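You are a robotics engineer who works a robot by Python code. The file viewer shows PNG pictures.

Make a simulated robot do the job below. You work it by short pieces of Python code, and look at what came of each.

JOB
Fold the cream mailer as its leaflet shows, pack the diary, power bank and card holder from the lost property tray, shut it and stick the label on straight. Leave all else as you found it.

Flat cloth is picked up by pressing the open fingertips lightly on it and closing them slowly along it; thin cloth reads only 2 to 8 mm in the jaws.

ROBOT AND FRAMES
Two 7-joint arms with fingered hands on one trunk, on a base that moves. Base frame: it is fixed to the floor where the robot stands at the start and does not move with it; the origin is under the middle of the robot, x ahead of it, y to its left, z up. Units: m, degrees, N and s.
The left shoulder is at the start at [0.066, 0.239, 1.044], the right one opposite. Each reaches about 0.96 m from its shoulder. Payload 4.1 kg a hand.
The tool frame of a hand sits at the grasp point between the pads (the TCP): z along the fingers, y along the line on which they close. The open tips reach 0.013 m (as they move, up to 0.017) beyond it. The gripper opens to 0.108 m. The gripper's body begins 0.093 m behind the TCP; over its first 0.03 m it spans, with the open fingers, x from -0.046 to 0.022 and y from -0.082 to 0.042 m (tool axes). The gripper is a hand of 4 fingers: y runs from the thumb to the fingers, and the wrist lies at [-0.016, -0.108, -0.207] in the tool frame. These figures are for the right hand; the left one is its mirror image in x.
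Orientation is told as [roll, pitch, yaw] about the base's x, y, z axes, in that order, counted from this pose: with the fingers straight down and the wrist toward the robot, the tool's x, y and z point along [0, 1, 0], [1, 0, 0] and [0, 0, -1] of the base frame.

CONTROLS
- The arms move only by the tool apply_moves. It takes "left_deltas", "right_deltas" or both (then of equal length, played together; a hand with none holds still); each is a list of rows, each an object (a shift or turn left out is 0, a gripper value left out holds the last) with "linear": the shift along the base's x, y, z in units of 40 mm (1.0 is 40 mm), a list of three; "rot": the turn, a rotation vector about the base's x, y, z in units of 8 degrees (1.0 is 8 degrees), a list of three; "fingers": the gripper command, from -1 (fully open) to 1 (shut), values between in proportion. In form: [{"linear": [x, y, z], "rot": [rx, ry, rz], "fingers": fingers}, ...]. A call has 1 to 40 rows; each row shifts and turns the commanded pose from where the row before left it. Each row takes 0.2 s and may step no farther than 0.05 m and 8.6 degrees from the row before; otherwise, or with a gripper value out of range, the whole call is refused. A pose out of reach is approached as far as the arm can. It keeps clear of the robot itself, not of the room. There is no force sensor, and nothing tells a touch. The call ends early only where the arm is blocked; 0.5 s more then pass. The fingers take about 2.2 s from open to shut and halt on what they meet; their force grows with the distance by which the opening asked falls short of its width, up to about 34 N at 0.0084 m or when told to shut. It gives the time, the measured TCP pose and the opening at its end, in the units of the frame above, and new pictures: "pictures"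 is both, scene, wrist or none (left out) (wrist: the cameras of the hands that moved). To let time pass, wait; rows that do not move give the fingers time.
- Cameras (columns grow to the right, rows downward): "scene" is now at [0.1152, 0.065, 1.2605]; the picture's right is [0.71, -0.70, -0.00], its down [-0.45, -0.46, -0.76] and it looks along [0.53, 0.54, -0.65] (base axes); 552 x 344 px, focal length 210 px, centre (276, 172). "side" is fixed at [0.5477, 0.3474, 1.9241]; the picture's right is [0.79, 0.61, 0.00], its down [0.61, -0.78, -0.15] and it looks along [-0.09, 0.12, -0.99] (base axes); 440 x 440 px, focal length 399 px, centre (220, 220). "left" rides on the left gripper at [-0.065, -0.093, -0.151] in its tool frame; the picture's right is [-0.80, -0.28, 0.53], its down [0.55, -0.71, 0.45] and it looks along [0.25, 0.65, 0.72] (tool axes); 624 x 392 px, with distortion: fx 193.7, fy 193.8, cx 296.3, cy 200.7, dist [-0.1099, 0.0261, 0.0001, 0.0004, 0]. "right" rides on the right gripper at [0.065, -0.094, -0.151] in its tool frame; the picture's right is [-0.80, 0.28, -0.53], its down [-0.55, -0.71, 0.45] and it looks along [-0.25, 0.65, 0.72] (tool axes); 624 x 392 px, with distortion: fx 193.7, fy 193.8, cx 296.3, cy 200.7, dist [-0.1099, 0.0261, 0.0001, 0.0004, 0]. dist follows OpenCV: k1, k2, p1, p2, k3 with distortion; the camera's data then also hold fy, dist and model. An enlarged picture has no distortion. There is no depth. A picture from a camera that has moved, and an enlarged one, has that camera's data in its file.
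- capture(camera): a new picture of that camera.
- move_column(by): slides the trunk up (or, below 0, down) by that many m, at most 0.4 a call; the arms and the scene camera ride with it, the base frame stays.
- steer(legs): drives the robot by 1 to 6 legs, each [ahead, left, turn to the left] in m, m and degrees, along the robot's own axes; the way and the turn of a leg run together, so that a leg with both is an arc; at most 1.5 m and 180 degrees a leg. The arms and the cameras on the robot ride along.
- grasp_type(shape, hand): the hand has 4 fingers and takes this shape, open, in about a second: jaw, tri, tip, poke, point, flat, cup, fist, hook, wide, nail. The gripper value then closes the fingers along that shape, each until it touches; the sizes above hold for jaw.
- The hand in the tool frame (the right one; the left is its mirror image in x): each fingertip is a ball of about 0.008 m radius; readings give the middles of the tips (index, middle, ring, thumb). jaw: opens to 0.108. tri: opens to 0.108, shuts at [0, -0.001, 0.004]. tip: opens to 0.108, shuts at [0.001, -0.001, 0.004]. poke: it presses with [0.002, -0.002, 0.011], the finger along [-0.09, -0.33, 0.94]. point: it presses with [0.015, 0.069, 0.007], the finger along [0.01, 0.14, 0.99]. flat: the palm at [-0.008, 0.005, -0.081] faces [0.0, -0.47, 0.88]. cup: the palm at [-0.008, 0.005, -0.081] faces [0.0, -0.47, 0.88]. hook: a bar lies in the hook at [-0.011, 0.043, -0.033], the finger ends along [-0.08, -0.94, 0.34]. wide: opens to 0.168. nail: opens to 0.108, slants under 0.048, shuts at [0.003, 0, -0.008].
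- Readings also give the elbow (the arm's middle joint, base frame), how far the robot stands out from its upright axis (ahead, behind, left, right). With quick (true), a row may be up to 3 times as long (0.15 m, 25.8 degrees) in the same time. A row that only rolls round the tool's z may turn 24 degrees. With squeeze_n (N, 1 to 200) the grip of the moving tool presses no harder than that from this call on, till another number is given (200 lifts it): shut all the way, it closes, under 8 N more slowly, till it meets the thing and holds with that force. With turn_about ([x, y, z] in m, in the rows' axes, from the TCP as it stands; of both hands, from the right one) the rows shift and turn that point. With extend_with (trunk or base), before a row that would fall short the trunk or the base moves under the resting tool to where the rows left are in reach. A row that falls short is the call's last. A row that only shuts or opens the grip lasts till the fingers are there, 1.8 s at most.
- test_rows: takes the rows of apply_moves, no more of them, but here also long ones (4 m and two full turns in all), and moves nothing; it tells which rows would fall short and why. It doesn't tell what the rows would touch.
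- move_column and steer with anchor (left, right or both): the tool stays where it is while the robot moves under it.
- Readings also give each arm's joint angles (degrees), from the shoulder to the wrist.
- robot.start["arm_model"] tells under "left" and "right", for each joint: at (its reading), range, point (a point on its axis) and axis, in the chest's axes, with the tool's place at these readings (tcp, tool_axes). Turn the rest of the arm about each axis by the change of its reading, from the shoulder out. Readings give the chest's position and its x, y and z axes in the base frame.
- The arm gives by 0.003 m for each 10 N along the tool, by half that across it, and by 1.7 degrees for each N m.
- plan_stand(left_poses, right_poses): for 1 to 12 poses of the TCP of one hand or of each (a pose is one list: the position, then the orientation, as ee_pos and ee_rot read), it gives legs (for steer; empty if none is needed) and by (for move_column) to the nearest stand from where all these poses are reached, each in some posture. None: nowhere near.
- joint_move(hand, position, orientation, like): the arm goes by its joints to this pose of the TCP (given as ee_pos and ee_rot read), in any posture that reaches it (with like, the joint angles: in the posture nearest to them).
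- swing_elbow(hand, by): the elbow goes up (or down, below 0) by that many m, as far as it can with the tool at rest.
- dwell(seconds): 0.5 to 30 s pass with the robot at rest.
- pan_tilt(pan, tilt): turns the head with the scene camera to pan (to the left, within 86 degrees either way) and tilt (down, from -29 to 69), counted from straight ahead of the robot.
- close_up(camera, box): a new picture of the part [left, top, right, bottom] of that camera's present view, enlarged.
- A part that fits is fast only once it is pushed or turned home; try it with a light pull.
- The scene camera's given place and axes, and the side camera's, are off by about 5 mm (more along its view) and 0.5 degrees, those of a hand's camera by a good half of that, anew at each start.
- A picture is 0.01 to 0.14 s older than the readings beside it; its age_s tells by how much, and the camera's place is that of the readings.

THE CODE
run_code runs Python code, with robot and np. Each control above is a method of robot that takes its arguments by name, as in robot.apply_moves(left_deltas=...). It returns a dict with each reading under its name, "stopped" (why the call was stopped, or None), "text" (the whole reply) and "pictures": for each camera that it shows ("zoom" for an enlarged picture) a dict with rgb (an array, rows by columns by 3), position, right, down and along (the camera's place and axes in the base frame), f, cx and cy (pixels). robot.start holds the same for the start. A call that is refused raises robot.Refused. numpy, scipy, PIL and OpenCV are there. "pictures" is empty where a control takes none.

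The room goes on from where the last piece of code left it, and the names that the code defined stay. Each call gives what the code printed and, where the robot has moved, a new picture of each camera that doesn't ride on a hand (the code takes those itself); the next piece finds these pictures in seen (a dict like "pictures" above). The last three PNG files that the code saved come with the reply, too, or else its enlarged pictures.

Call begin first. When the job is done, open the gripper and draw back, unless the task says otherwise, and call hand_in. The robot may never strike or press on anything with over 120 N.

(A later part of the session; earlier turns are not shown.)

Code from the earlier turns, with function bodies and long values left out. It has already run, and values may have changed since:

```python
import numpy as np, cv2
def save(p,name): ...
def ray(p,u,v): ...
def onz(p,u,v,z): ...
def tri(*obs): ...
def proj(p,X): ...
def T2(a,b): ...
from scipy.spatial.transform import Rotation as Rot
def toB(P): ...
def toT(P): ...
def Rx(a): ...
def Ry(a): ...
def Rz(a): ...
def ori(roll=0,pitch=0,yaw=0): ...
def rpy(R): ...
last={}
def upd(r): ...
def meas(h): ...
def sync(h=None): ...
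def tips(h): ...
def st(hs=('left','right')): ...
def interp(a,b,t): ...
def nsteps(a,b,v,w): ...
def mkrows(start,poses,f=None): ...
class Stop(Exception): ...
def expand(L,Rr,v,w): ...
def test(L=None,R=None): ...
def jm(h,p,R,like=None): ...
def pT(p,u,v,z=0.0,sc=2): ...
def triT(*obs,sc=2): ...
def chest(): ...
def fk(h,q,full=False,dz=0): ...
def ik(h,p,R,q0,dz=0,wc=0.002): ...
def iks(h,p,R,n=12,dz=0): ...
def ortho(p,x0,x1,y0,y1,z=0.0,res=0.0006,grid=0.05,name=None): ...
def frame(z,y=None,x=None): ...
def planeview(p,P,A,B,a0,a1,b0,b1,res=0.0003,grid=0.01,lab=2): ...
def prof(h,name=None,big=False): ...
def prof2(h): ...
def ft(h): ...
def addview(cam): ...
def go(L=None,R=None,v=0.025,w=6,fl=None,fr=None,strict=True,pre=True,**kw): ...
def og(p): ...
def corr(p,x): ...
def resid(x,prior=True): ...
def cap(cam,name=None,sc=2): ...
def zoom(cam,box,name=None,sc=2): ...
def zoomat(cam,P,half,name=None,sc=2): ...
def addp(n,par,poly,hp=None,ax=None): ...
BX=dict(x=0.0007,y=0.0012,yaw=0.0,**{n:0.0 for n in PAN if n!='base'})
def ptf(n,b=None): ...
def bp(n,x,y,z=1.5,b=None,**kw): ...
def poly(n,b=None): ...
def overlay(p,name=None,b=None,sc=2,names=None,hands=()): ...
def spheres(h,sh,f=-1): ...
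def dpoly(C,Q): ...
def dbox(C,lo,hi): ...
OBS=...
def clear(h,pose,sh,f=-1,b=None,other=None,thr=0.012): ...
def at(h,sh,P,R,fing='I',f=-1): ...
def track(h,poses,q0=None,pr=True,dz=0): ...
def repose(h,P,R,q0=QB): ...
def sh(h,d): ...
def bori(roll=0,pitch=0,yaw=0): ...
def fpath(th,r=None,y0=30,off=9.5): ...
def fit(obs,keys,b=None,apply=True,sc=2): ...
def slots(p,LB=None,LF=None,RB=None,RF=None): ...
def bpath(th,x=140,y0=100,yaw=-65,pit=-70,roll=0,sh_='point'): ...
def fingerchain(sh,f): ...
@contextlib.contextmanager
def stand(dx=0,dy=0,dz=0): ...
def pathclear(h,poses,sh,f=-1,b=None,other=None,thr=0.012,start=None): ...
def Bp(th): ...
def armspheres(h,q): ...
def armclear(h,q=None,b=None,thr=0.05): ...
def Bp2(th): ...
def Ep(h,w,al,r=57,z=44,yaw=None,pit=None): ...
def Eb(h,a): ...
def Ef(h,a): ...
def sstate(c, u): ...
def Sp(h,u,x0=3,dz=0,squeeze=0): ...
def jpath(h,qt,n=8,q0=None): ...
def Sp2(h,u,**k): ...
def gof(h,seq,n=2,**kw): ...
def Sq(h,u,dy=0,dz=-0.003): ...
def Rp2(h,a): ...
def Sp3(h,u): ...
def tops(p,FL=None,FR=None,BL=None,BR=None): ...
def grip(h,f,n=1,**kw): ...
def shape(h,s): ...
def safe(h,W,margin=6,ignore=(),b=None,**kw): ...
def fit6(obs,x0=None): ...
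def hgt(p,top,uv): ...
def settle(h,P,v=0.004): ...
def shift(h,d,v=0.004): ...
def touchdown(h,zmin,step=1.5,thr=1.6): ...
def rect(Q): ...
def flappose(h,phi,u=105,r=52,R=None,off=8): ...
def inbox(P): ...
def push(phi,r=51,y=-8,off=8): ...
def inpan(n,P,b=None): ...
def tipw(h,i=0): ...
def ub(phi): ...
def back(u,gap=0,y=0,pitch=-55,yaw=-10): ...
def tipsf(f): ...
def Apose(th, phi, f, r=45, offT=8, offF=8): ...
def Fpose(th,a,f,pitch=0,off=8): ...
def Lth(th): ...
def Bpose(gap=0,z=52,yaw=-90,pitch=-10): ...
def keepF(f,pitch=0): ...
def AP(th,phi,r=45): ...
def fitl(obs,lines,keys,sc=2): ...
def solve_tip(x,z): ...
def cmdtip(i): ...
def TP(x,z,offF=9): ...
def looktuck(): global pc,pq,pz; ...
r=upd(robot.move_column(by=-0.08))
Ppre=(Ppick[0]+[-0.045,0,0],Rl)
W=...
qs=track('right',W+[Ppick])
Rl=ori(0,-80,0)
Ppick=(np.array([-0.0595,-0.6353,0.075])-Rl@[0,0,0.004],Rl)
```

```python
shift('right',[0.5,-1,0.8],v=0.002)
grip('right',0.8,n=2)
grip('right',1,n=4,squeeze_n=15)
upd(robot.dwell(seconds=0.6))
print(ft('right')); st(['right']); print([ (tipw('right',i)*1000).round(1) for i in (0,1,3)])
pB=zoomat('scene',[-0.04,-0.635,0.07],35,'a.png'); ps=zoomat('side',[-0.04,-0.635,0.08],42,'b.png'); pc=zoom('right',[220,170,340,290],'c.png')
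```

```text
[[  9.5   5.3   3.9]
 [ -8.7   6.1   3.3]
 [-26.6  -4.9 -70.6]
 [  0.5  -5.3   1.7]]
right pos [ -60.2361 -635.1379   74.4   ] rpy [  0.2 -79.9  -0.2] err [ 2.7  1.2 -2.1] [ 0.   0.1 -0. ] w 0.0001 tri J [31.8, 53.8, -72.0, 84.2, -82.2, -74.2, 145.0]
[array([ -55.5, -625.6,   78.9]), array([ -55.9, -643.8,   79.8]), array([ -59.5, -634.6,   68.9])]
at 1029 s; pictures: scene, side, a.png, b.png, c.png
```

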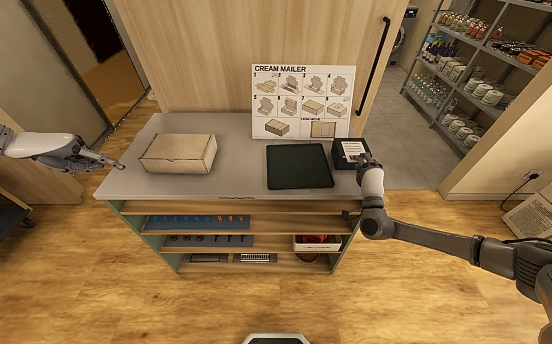

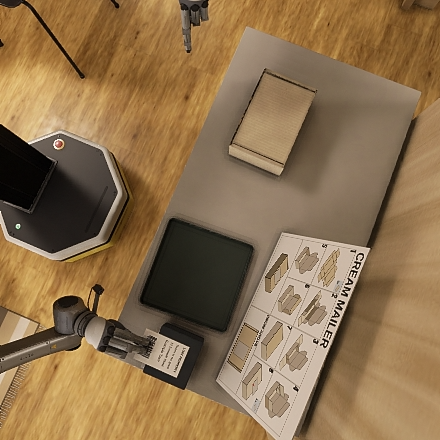

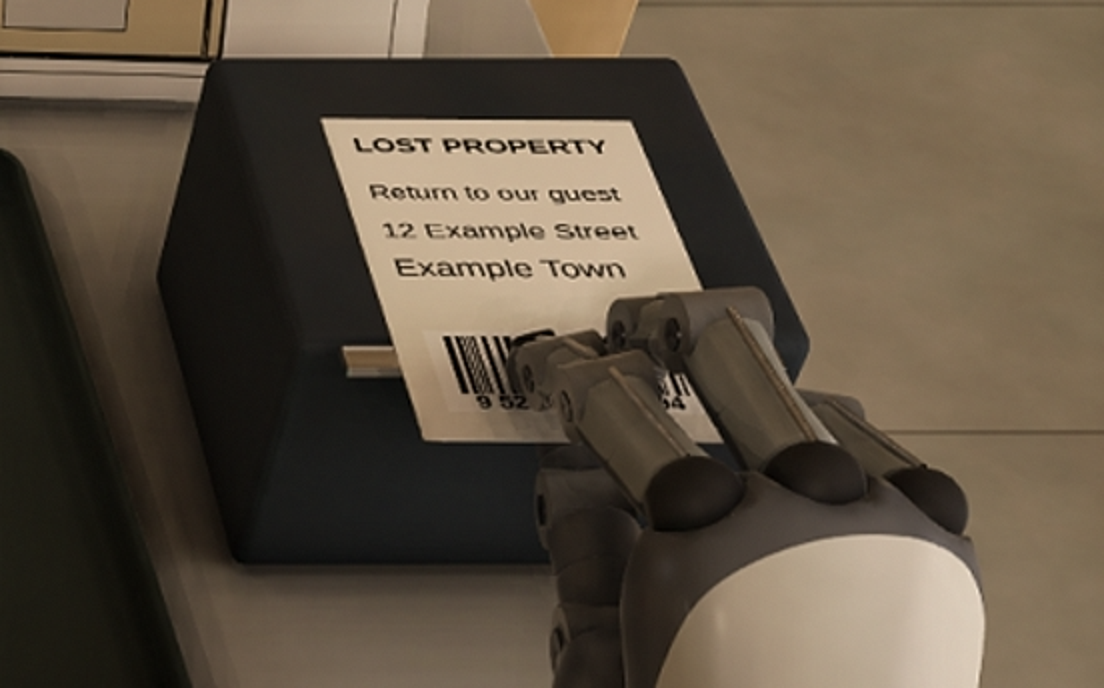

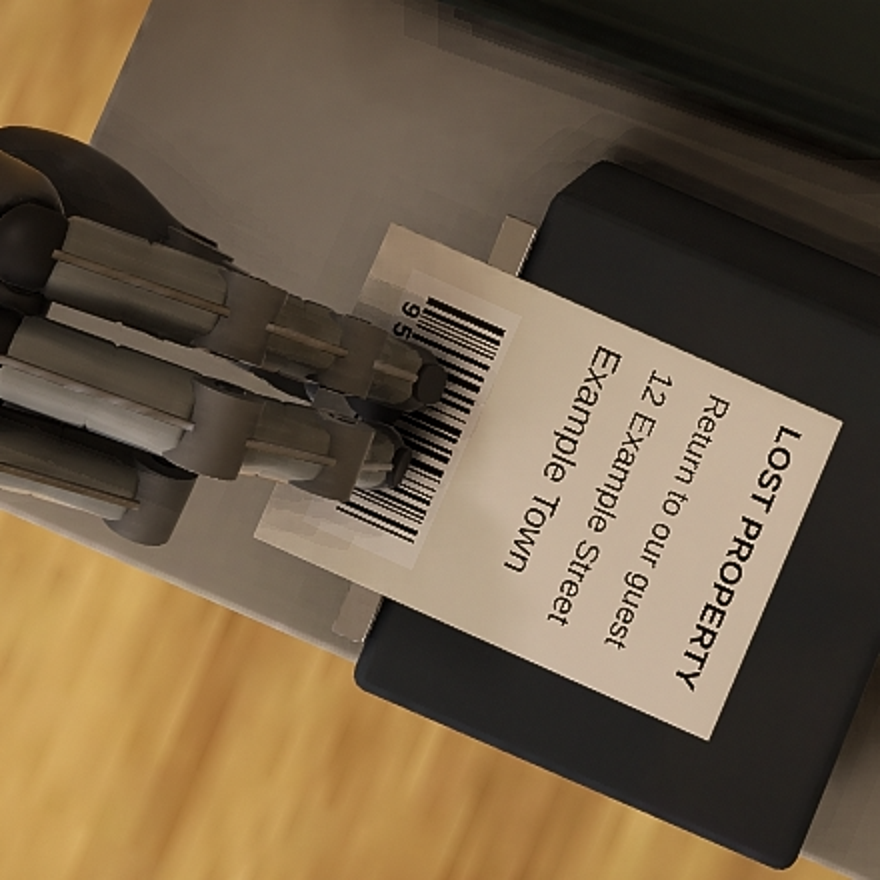

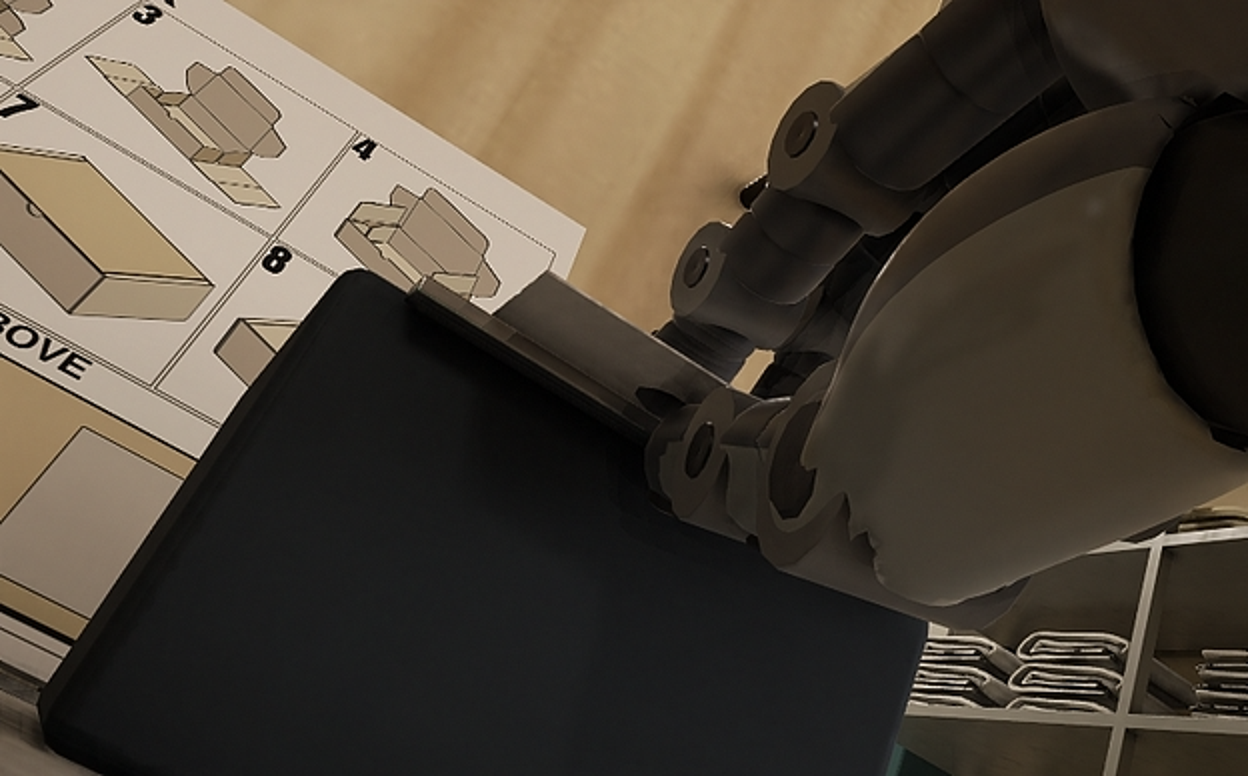

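```python
shift('right',[0,0,15],v=0.002)
print(ft('right')); st(['right'])
pB=zoomat('scene',[-0.03,-0.635,0.08],35,'a.png'); ps=zoomat('side',[-0.04,-0.635,0.08],42,'b.png'); pc=zoom('right',[220,170,340,290],'c.png')
```

```text
[[ 10.3   5.5   4.3]
 [-10.6   4.7   4.1]
 [-26.6  -4.9 -70.6]
 [  1.1  -6.5   2.7]]
right pos [ -61.0422 -635.4383   90.6   ] rpy [  0.1 -79.9  -0.1] err [ 1.9  0.9 -0.9] [ 0.   0.1 -0. ] w 0.0001 tri J [32.0, 55.3, -71.2, 86.7, -81.3, -73.4, 143.6]
at 1032 s; pictures: scene, side, a.png, b.png, c.png
```

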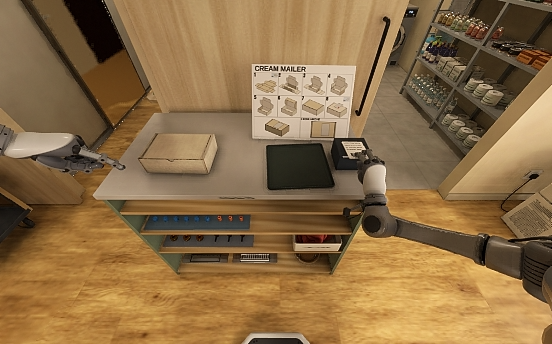

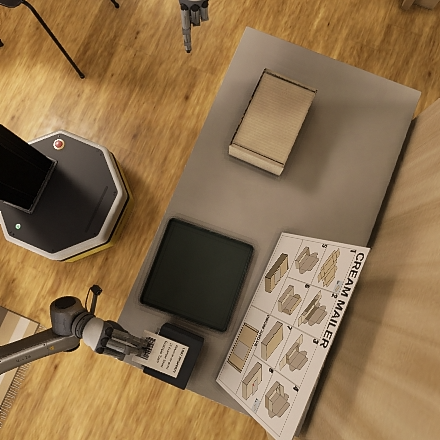

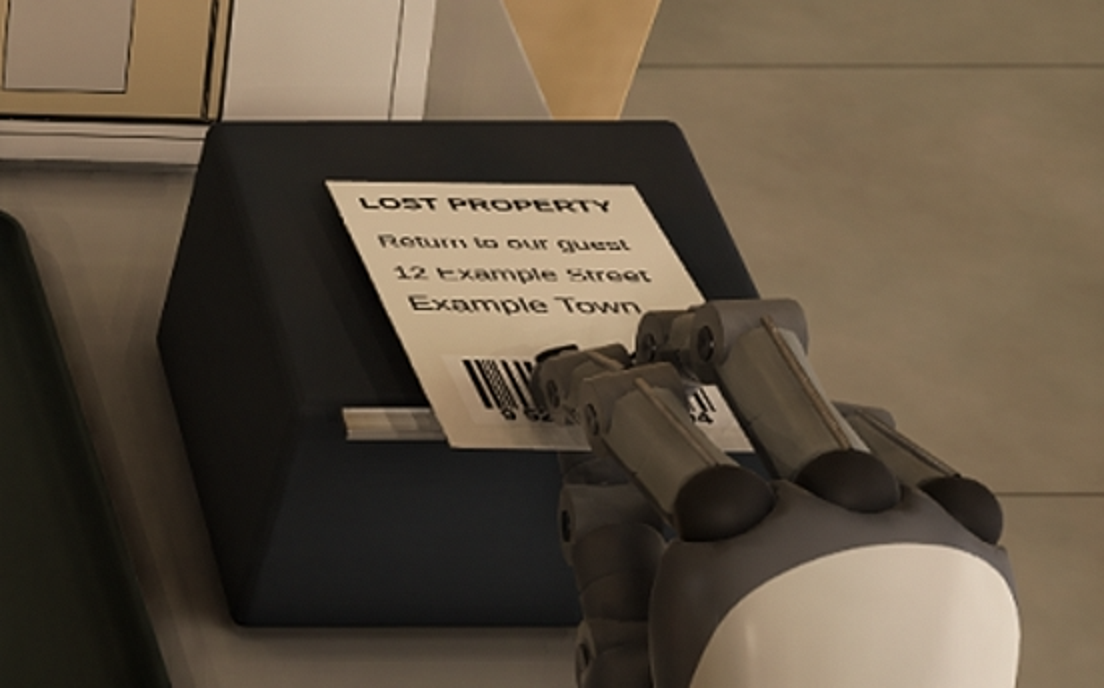

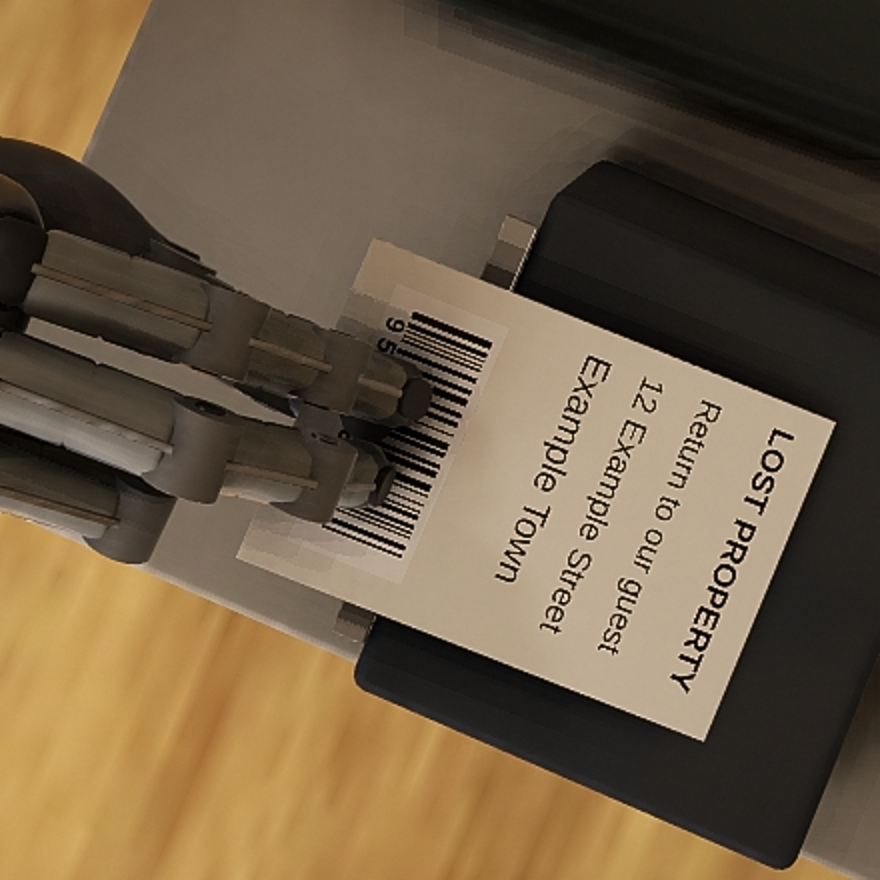

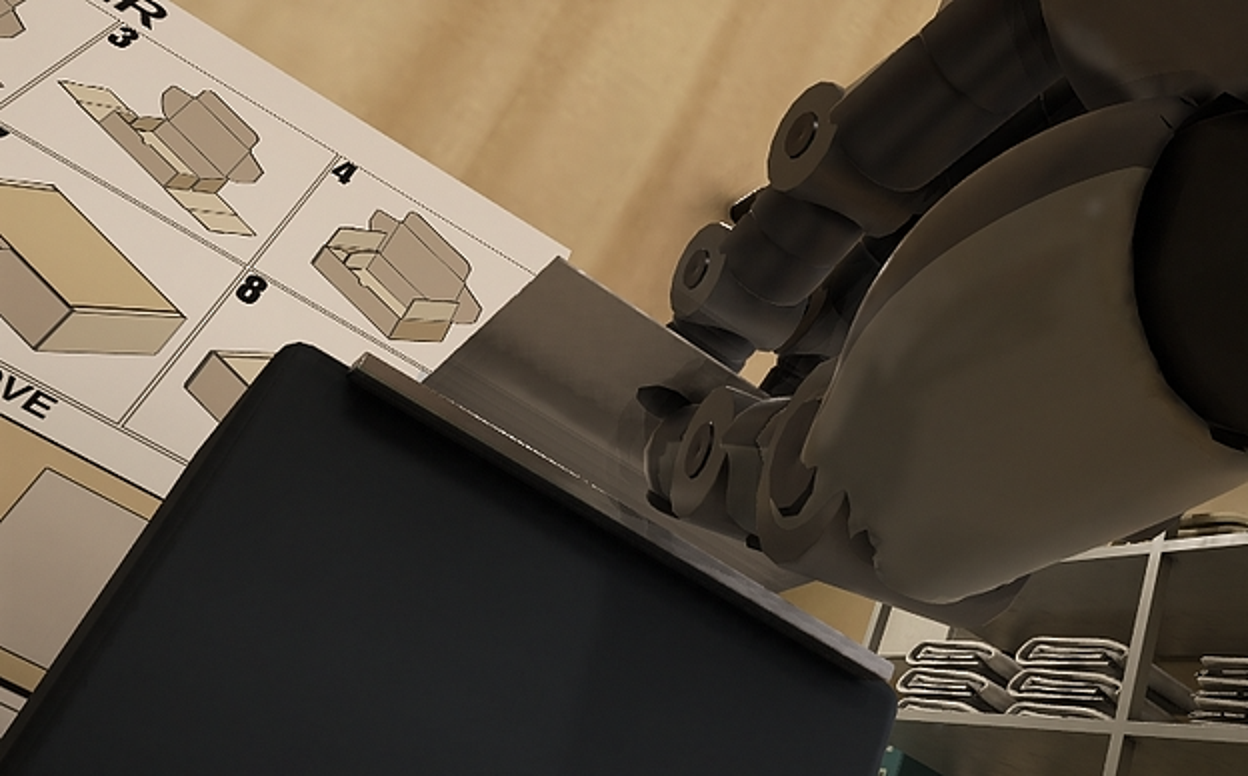

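```python
st()
```

```text
left pos [-249.9403  111.6661  190.5   ] rpy [  0.   -9.9 -60.3] err [-1.5 -1.5 -1.1] [-0.   0.1 -0. ] w 0.0 point J [73.3, 108.4, -101.5, 101.1, -19.0, 47.7, 86.0]
right pos [ -61.0422 -635.4383   90.6   ] rpy [  0.1 -79.9  -0.1] err [ 1.9  0.9 -0.9] [ 0.   0.1 -0. ] w 0.0001 tri J [32.0, 55.3, -71.2, 86.7, -81.3, -73.4, 143.6]
at 1032 s; pictures: none, as the robot has not moved
```

```python
cap('scene','a.png'); cap('side','b.png'); cap('right','c.png')
print(BX); print(last['text'][:1500])
```

```text
{'x': 0.0168, 'y': 0.02523302952661618, 'yaw': -1.6491384076583493, 'F': 90, 'B': 90.5, 'lid': 89.5, 'tuck': 88, 'dL': 87.69733232679202, 'eFL': 90, 'eBL': 90, 'sL': 90, 'pL': 90, 'iL': 90, 'dR': 96.232396352881, 'eFR': 90, 'eBR': 90, 'sR': 90, 'pR': 90, 'iR': 90}
Traceback (most recent call last):
  File "code191", line 2, in <module>
    print(BX); print(last['text'][:1500])
                     ~~~~^^^^^^^^
KeyError: 'text'
at 1032 s; pictures: a.png, b.png, c.png
```

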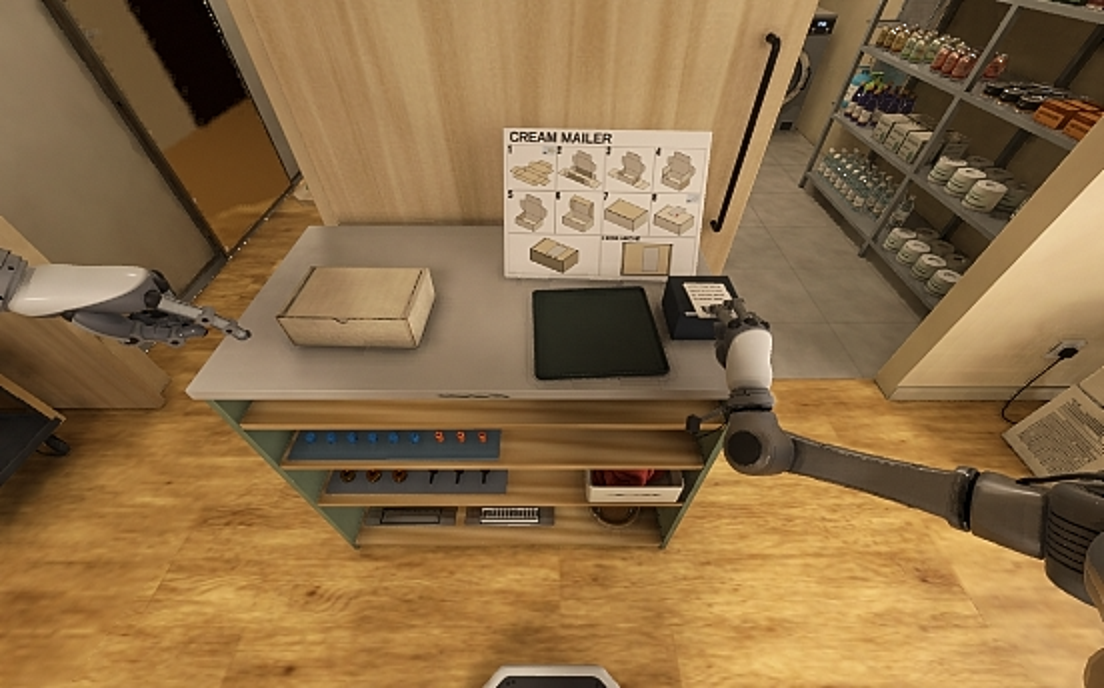

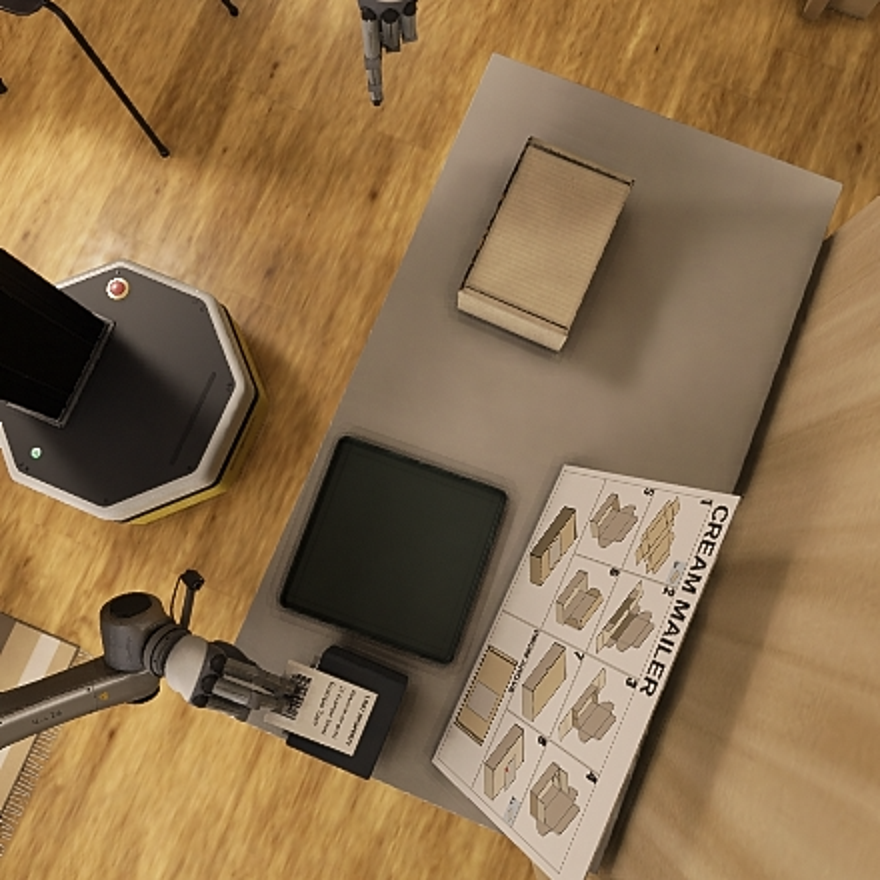

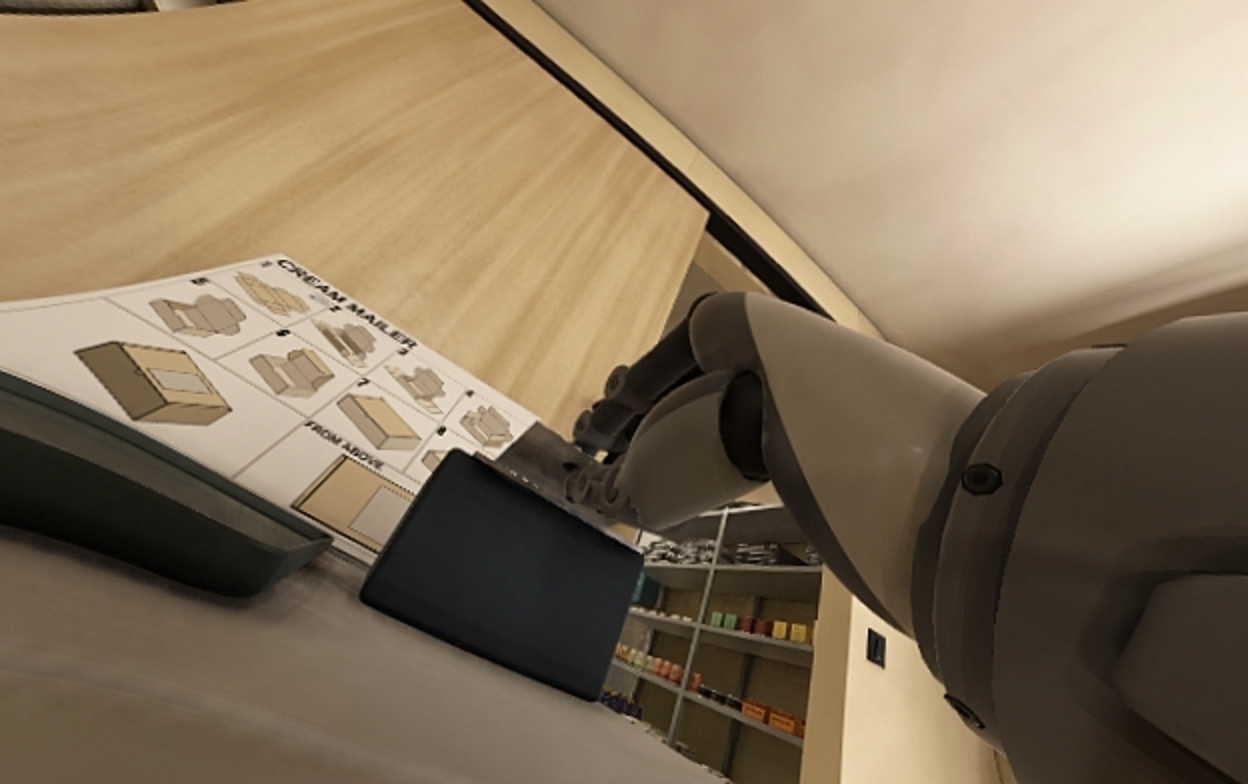

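```python
shift('right',[0,0,25],v=0.004); st()
zoomat('scene',(-0.02,-0.635,0.1),45,'a.png'); zoomat('side',(-0.02,-0.635,0.1),50,'b.png'); zoomat('right',(-0.02,-0.635,0.1),90,'c.png')
```

```text
left pos [-249.9663  111.5696  190.5   ] rpy [  0.   -9.9 -60.3] err [-1.6 -1.5 -1.1] [-0.   0.1 -0. ] w 0.0 point J [73.2, 108.4, -101.5, 101.1, -18.9, 47.7, 85.9]
right pos [ -62.075  -636.1953  114.7   ] rpy [  0.2 -79.8  -0.2] err [ 0.9  0.1 -1.8] [ 0.   0.2 -0. ] w 0.0001 tri J [33.0, 57.5, -71.1, 90.7, -79.1, -73.0, 141.3]
at 1033 s; pictures: scene, side, a.png, b.png, c.png
```

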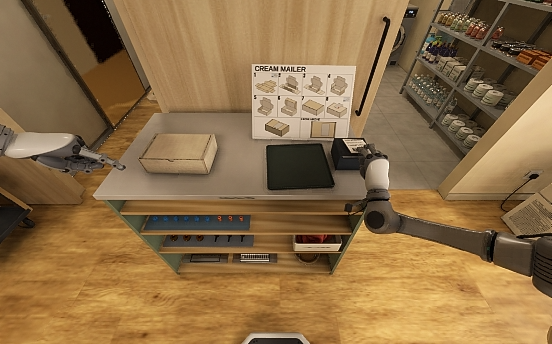

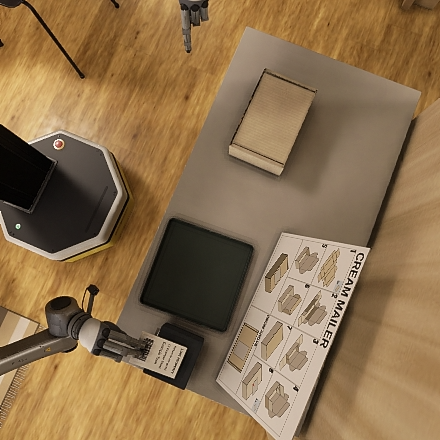

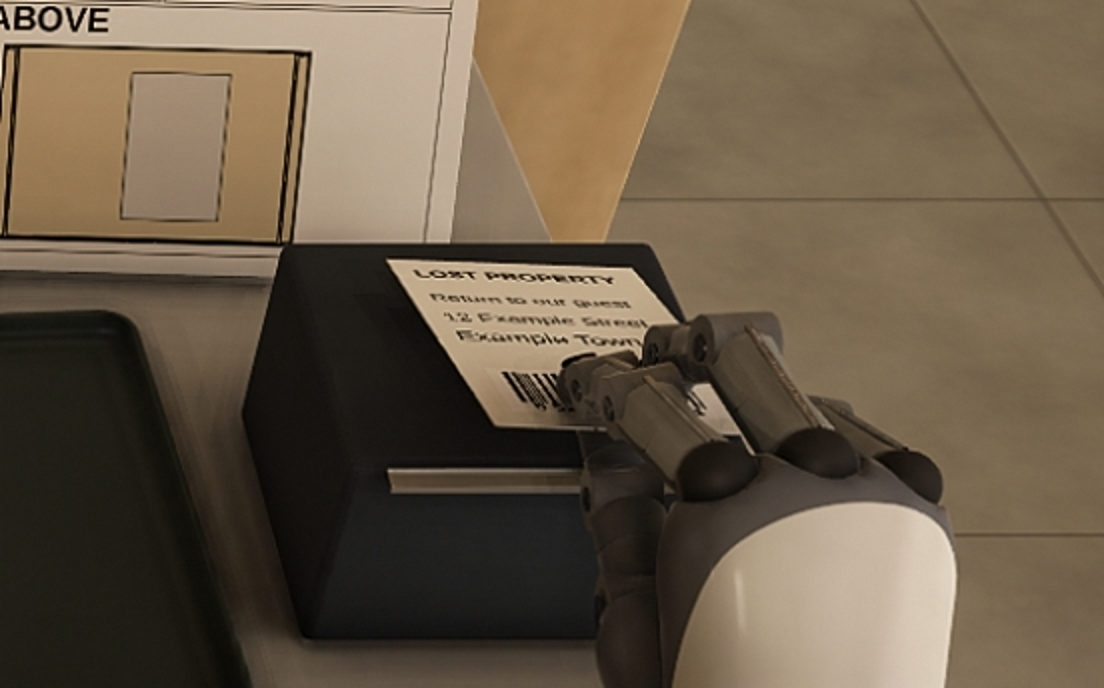

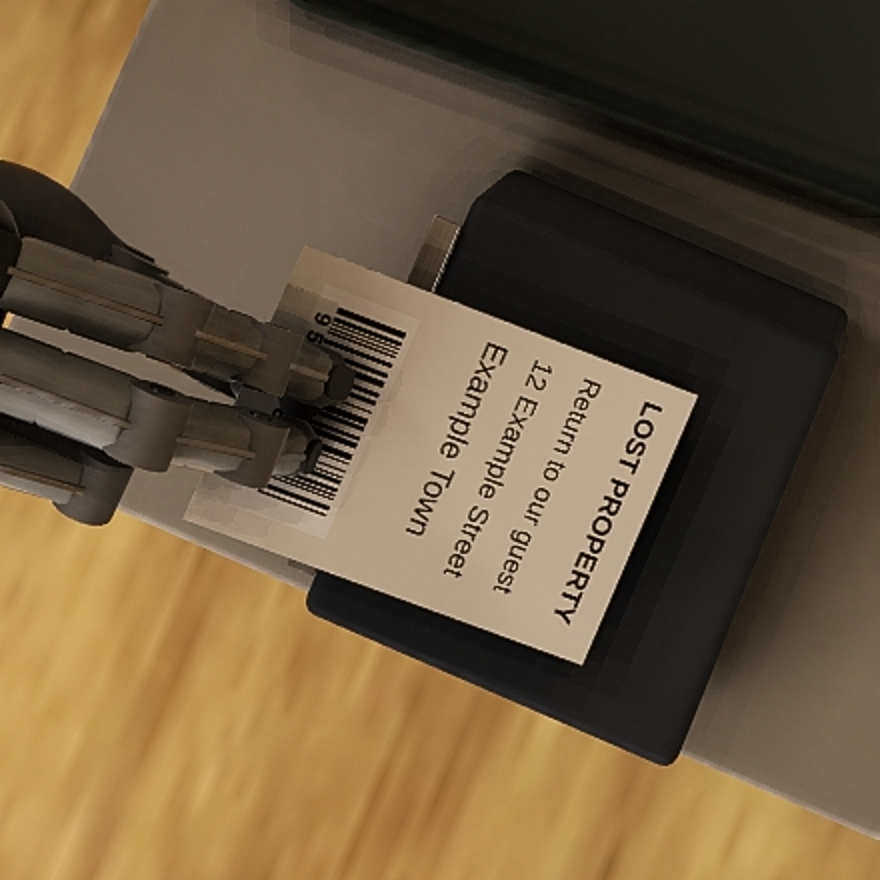

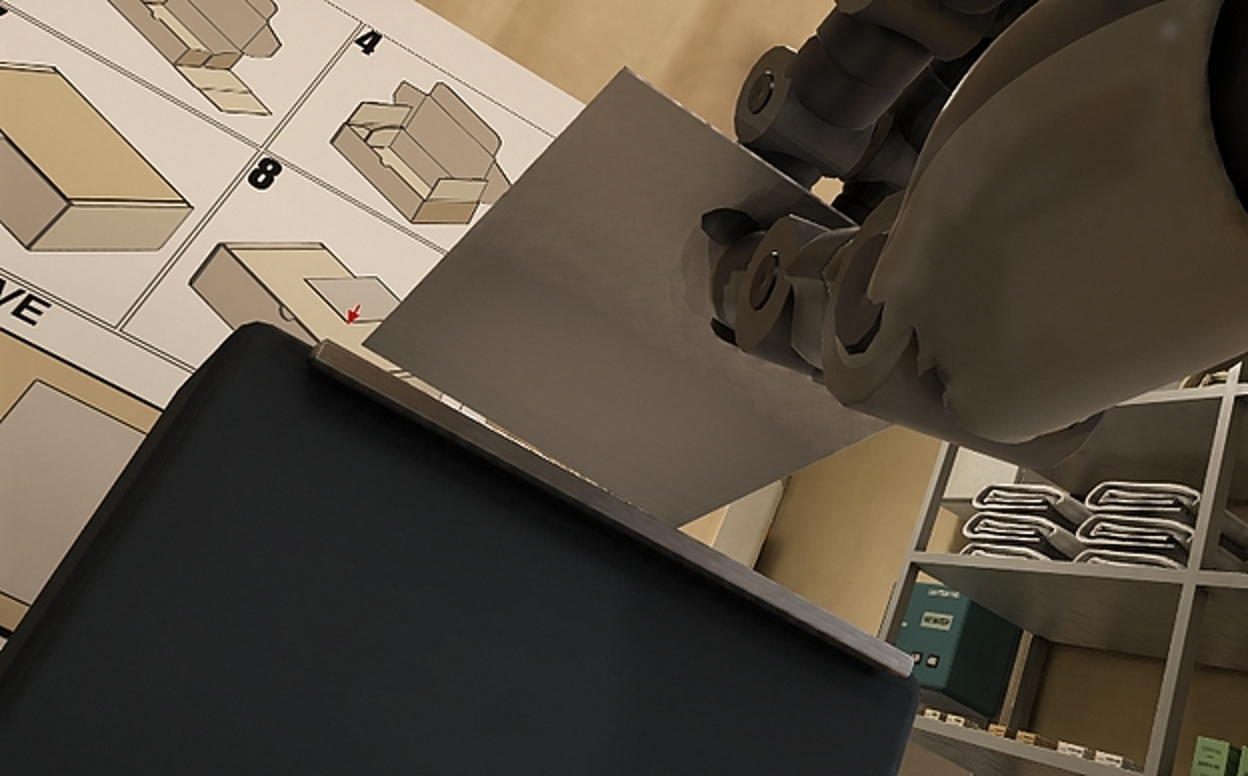

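```python
shift('right',[0,0,40],v=0.006); st()
pa=zoomat('scene',(-0.02,-0.635,0.15),45,'a.png'); pb=zoomat('side',(-0.02,-0.635,0.15),50,'b.png'); pc=zoomat('right',(-0.03,-0.635,0.15),90,'c.png')
```

```text
left pos [-249.9663  111.5696  190.5   ] rpy [  0.   -9.9 -60.3] err [-1.6 -1.5 -1.1] [-0.   0.1 -0. ] w 0.0 point J [73.2, 108.4, -101.5, 101.1, -18.9, 47.7, 85.9]
right pos [ -61.7624 -635.0368  154.    ] rpy [  0.4 -79.9  -0.3] err [ 1.2  1.3 -2.5] [0.1 0.1 0.1] w 0.0001 tri J [33.7, 60.5, -68.8, 96.6, -76.2, -71.0, 137.5]
at 1035 s; pictures: scene, side, a.png, b.png, c.png
```

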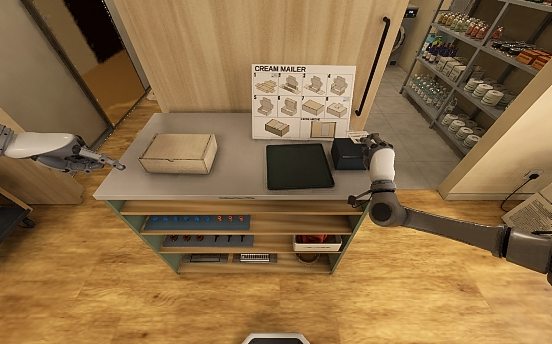

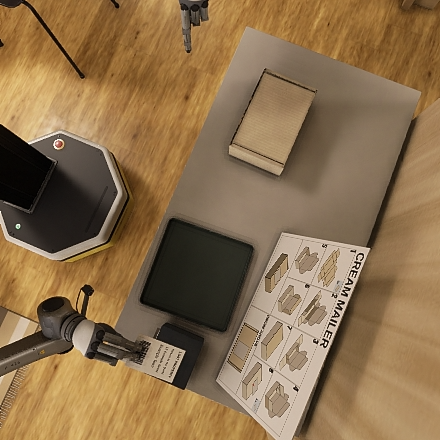

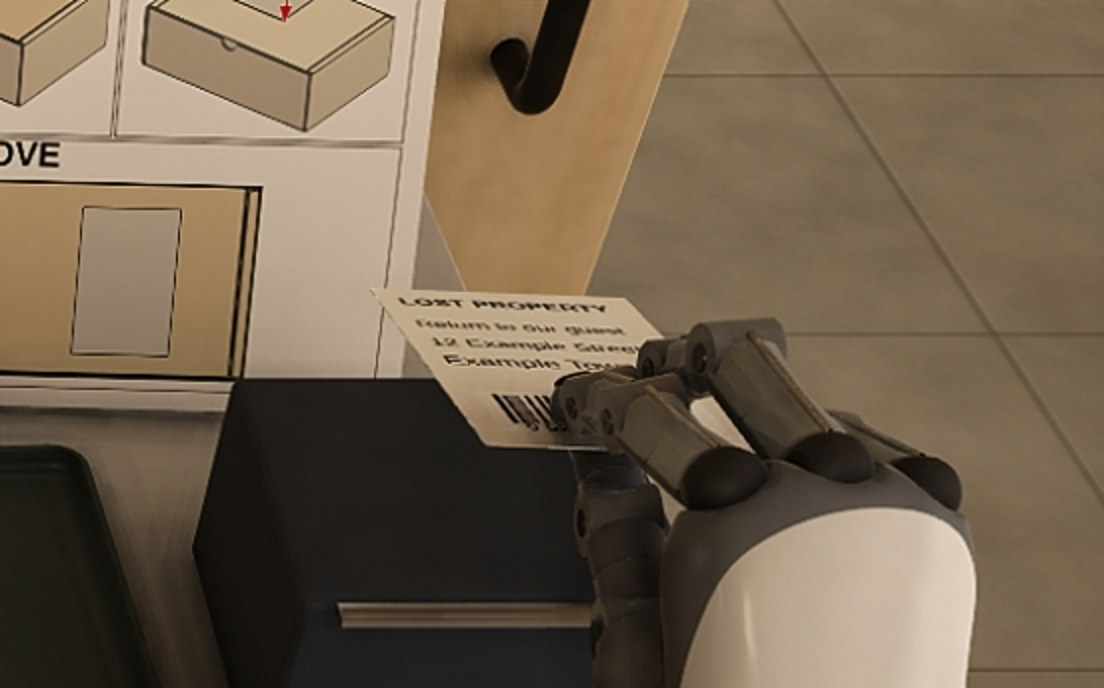

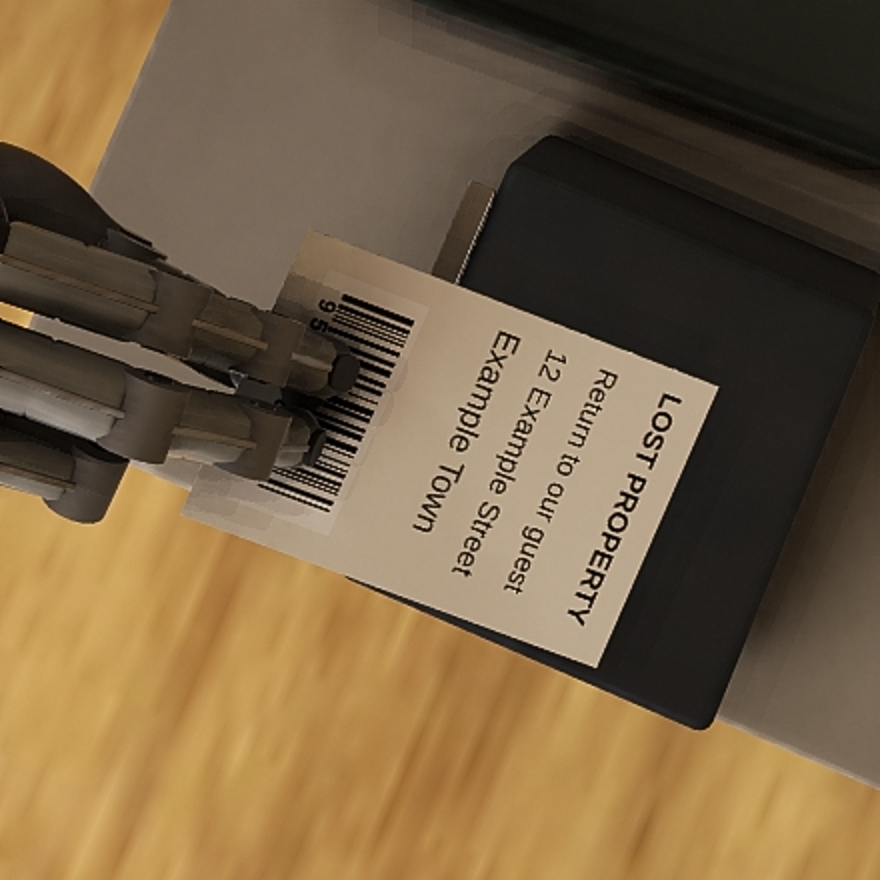

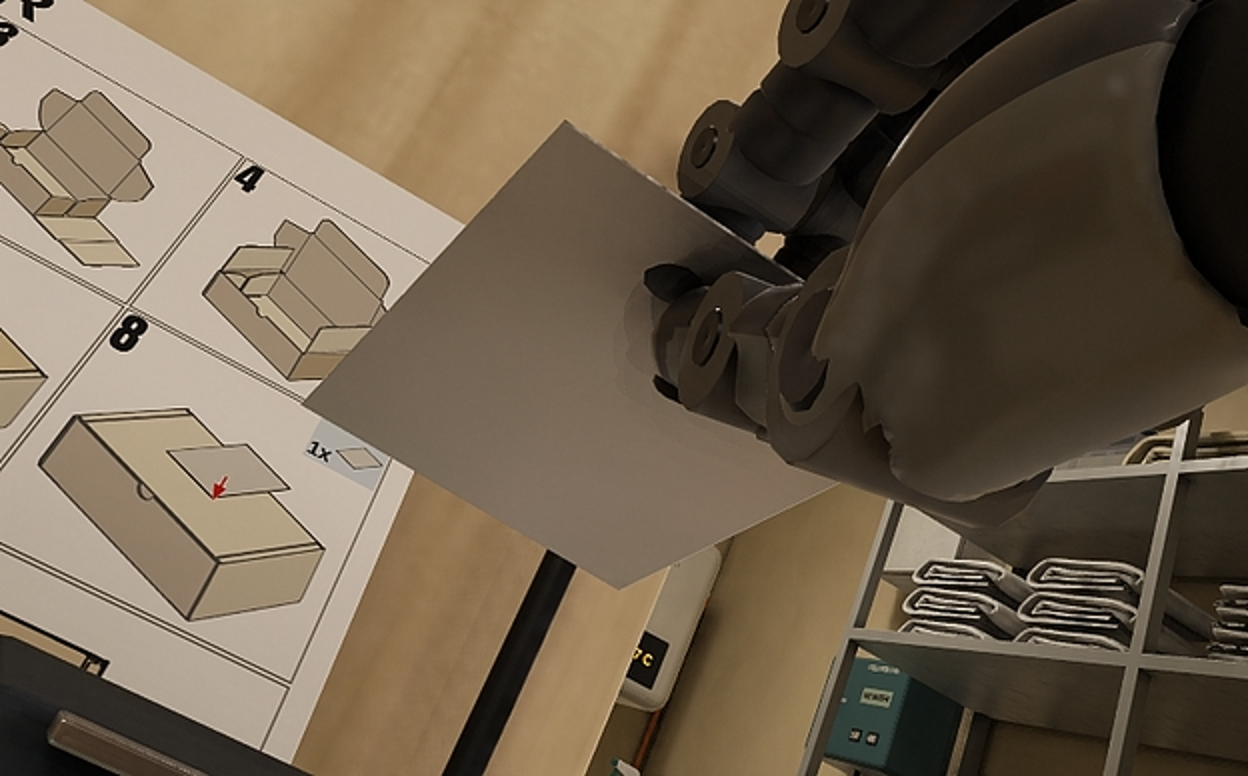

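```python
FLc=triT((pa,371,289),(pb,719,386),(pc,303,404)); FRc=triT((pa,626,298),(pb,597,667),(pc,619,589)); NLc=triT((pa,485,445),(pb,311,230),(pc,566,121))
print(FLc,FRc,NLc,sep='\n')
print(triT((pa,371,289),(pb,719,386)),triT((pa,626,298),(pb,597,667)),triT((pa,485,445),(pb,311,230)),sep='\n')
print(np.linalg.norm(FLc[0]-FRc[0]),np.linalg.norm(FLc[0]-NLc[0]))
print(pT(pb,181,515,NLc[0][2]))
print(ft('right'))
print(OBS)
```

```text
(array([ 0.0362, -0.5981,  0.1313]), array([1. , 0.7, 0.9]))
(array([ 0.035 , -0.6739,  0.1291]), array([1.3, 0.6, 1.2]))
(array([-0.0735, -0.5969,  0.16  ]), array([0.9, 1. , 1. ]))
(array([ 0.0368, -0.5987,  0.1297]), array([0.3, 0.3]))
(array([ 0.0354, -0.6749,  0.1276]), array([0.3, 0.3]))
(array([-0.0729, -0.5977,  0.1583]), array([0.1, 0.1]))
0.07584675204225175 0.11345623691662718
[-0.0742 -0.6727  0.16  ]
[[ 10.3   5.7   3.5]
 [-10.4   4.6   2.7]
 [-26.6  -4.9 -70.6]
 [  1.4  -6.3   2.3]]
{'table': ((-0.161, -0.708, -0.85), (0.37, 0.288, 0)), 'wall': ((0.375, -0.9, -1), (1, 0.24, 2)), 'tray': ((-0.145, -0.56, 0), (0.115, -0.3, 0.013)), 'disp': ((-0.04, -0.695, 0), (0.07, -0.577, 0.074)), 'bar': ((-0.048, -0.686, 0.069), (-0.04, -0.584, 0.074))}
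at 1035 s; pictures: none, as the robot has not moved
```

```python
def frame_from(FL,FR,NL):
    ey=FL-FR; ey/=np.linalg.norm(ey); ex=FL-NL; ex-=ey*(ex@ey); ex/=np.linalg.norm(ex); return (FL+FR)/2,np.stack([ex,ey,np.cross(ex,ey)],1)
o_,Rl=frame_from(FLc[0],FRc[0],NLc[0])
p0,R0_=meas('right')
LT=(R0_.T@(o_-p0),R0_.T@Rl)   # far-edge midpoint and axes in the tool frame
print(LT[0]*1000,LT[1].round(3), Rot.from_matrix(Rl).as_euler('xyz',degrees=True))
def handfor(slope,zf,x=57.2,y=-20.5,yaw=0,roll=0):
    Rw=Rz(BX['yaw']+yaw)@Ry(slope)@Rx(roll); o=bp('base',x,y,0); o[2]=zf/1000
    R=Rw@LT[1].T; return (o-R@LT[0],R)
print(Ry(10)@np.array([1,0,0]))
for s in (10,12,15,18,22,26,30):
    P=handfor(s,75); print(s,(P[0]*1000).round(1),rpy(P[1]).round(1),clear('right',P,'tri',1,thr=0.03))
```

```text
[ -1.1315  -6.3563 100.0584] [[-0.01   0.999 -0.031]
 [-0.079  0.03   0.996]
 [ 0.997  0.012  0.079]] [ 1.6819 14.6474 -0.4572]
[ 0.9848  0.     -0.1736]
10 [-25.6   6.1  90.8] [-16.6 -84.3  15.7] {'F': ('T2', -8), 'lid': ('T2', -7), 'tuck': ('T2', -7), 'table': ('wrist', 6)}
12 [-25.    6.   94.3] [-12.1 -82.4  11.3] {'F': ('T2', -4), 'lid': ('T2', -4), 'tuck': ('T2', -4), 'table': ('wrist', 14)}
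15 [-23.8   6.   99.4] [ -8.5 -79.4   7.7] {'F': ('T2', 3), 'lid': ('T2', 3), 'tuck': ('T2', 3), 'table': ('wrist', 26)}
18 [-22.4   6.  104.5] [ -6.4 -76.4   5.6] {'F': ('T2', 10), 'lid': ('T2', 10), 'tuck': ('T2', 10)}
22 [-20.1   5.9 111.1] [ -4.7 -72.5   4. ] {'F': ('T2', 18), 'lid': ('T2', 18), 'tuck': ('T2', 18)}
26 [-17.4   5.8 117.5] [ -3.6 -68.5   3. ] {'F': ('T2', 27), 'lid': ('T3', 25), 'tuck': ('T2', 27)}
30 [-14.2   5.7 123.7] [ -2.9 -64.5   2.3] {}
at 1035 s; pictures: none, as the robot has not moved
```

```python
PR=handfor(17,75); PRu=handfor(17,150)
tipP=bp('base',50,-20.5,0); tipP[2]=0.084
for yaw in (-60,-75,-90):
    PL=at('left','point',tipP,ori(0,-5,yaw))
    print(yaw,PL[0].round(3),clear('left',PL,'point',-1,other=('right',PR,'tri',1),thr=0.05))
PL=at('left','point',tipP,ori(0,-5,-70))
for dx,dy,dz in [(0,0.2,0),(0,0.3,0),(0.0,0.36,0),(0.06,0.3,0),(0.06,0.36,0),(0.06,0.3,-0.1)]:
    print('--',dx,dy,dz)
    with stand(dx,dy,dz):
        track('right',[PRu,PR,(PR[0]+[-0.08,0,0],PR[1])]); track('left',[(PL[0]+[0,0,0.1],PL[1]),PL])
```

```text
-60 [0.045 0.069 0.078] {'B': ('I3', 17), 'lid': ('I3', 0), 'hand': ('T3', 46)}
-75 [0.063 0.073 0.078] {'B': ('I3', 17), 'lid': ('I3', 0)}
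-90 [0.081 0.071 0.078] {'B': ('I3', 17), 'lid': ('I3', 0)}
-- 0 0.2 0
[-0.023  0.006  0.178] [ -7. -77.   6.] [ 49.   0. -66.  63. -73. -72. 106.] minmargin 23 err 0.0 elb [-0.37 -0.32  0.13]
[-0.023  0.006  0.103] [ -7. -77.   6.] [ 47.  -3. -69.  50. -78. -74. 117.] minmargin 20 err 0.0 elb [-0.39 -0.3   0.11]
[-0.103  0.006  0.103] [ -7. -77.   6.] [ 37.  -2. -68.  65. -85. -75. 107.] minmargin 21 err 0.0 elb [-0.43 -0.32  0.07]
[0.057 0.072 0.178] [  0.  -5. -70.] [ 79.  45. -81.  37. -41.  67. 105.] minmargin 35 err 0.0 elb [-0.3   0.25  0.37]
[0.057 0.072 0.078] [  0.  -5. -70.] [ 71.  40. -81.  32. -39.  63.  97.] minmargin 30 err 0.0 elb [-0.3   0.24  0.32]
-- 0 0.3 0
[-0.023  0.006  0.178] [ -7. -77.   6.] [ 40.  11. -57.  78. -79. -64. 102.] minmargin 34 err 0.0 elb [-0.4  -0.3   0.09]
[-0.023  0.006  0.103] [ -7. -77.   6.] [ 38.  10. -61.  67. -85. -67. 114.] minmargin 33 err 0.0 elb [-0.41 -0.3   0.08]
[-0.103  0.006  0.103] [ -7. -77.   6.] [ 29.  10. -61.  80. -90. -68. 106.] minmargin 33 err 0.0 elb [-0.47 -0.31  0.04]
[0.057 0.072 0.178] [  0.  -5. -70.] [ 81.  39. -80.  41. -46.  60. 114.] minmargin 39 err 0.0 elb [-0.28  0.31  0.37]
[0.057 0.072 0.078] [  0.  -5. -70.] [ 73.  34. -78.  36. -47.  57. 107.] minmargin 34 err 0.0 elb [-0.29  0.3   0.31]
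-- 0.0 0.36 0
[-0.023  0.006  0.178] [ -7. -77.   6.] [ 35.  17. -53.  84. -81. -59. 103.] minmargin 40 err 0.0 elb [-0.42 -0.29  0.08]
[-0.023  0.006  0.103] [ -7. -77.   6.] [ 34.  16. -57.  74. -87. -63. 115.] minmargin 39 err 0.0 elb [-0.43 -0.29  0.07]
[-0.103  0.006  0.103] [ -7. -77.   6.] [ 24.  17. -57.  87. -91. -64. 107.] minmargin 40 err 0.0 elb [-0.49 -0.3   0.04]
[0.057 0.072 0.178] [  0.  -5. -70.] [ 83.  34. -82.  40. -47.  58. 118.] minmargin 38 err 0.0 elb [-0.27  0.34  0.38]
[0.057 0.072 0.078] [  0.  -5. -70.] [ 75.  29. -80.  34. -48.  54. 111.] minmargin 32 err 0.0 elb [-0.28  0.32  0.31]
-- 0.06 0.3 0
[-0.023  0.006  0.178] [ -7. -77.   6.] [ 33.  11. -58.  87. -82. -65.  95.] minmargin 34 err 0.0 elb [-0.38 -0.31  0.06]
[-0.023  0.006  0.103] [ -7. -77.   6.] [ 31.  10. -61.  77. -88. -68. 108.] minmargin 33 err 0.0 elb [-0.39 -0.31  0.05]
[-0.103  0.006  0.103] [ -7. -77.   6.] [ 22.  10. -62.  88. -94. -69. 101.] minmargin 33 err 0.0 elb [-0.45 -0.32  0.02]
[0.057 0.072 0.178] [  0.  -5. -70.] [ 82.  50. -86.  64. -45.  50. 122.] minmargin 46 err 0.0 elb [-0.25  0.37  0.4 ]
[0.057 0.072 0.078] [  0.  -5. -70.] [ 72.  46. -82.  60. -49.  46. 117.] minmargin 55 err 0.0 elb [-0.25  0.37  0.33]
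-- 0.06 0.36 0
[-0.023  0.006  0.178] [ -7. -77.   6.] [ 28.  17. -53.  94. -83. -60.  96.] minmargin 40 err 0.0 elb [-0.4  -0.3   0.05]
[-0.023  0.006  0.103] [ -7. -77.   6.] [ 27.  17. -57.  84. -90. -64. 109.] minmargin 40 err 0.0 elb [-0.41 -0.3   0.05]
[-0.103  0.006  0.103] [ -7. -77.   6.] [ 18.  17. -58.  95. -94. -65. 103.] minmargin 40 err 0.0 elb [-0.47 -0.31  0.02]
[0.057 0.072 0.178] [  0.  -5. -70.] [ 85.  45. -90.  63. -45.  46. 126.] minmargin 44 err 0.0 elb [-0.23  0.4   0.41]
[0.057 0.072 0.078] [  0.  -5. -70.] [ 75.  41. -86.  59. -49.  42. 122.] minmargin 50 err 0.0 elb [-0.23  0.39  0.34]
-- 0.06 0.3 -0.1
[-0.023  0.006  0.178] [ -7. -77.   6.] [ 39.  10. -54.  98. -71. -66.  80.] minmargin 33 err 0.0 elb [-0.34 -0.3  -0.01]
[-0.023  0.006  0.103] [ -7. -77.   6.] [ 34.  11. -57.  90. -79. -65.  91.] minmargin 34 err 0.0 elb [-0.37 -0.31 -0.03]
[-0.103  0.006  0.103] [ -7. -77.   6.] [ 25.   9. -59. 101. -84. -67.  84.] minmargin 32 err 0.0 elb [-0.42 -0.31 -0.07]
[0.057 0.072 0.178] [  0.  -5. -70.] [ 91.  53. -88.  63. -42.  56. 125.] minmargin 46 err 0.0 elb [-0.26  0.37  0.36]
[0.057 0.072 0.078] [  0.  -5. -70.] [ 82.  50. -86.  64. -45.  50. 122.] minmargin 50 err 0.0 elb [-0.25  0.37  0.3 ]
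at 1035 s; pictures: none, as the robot has not moved
```

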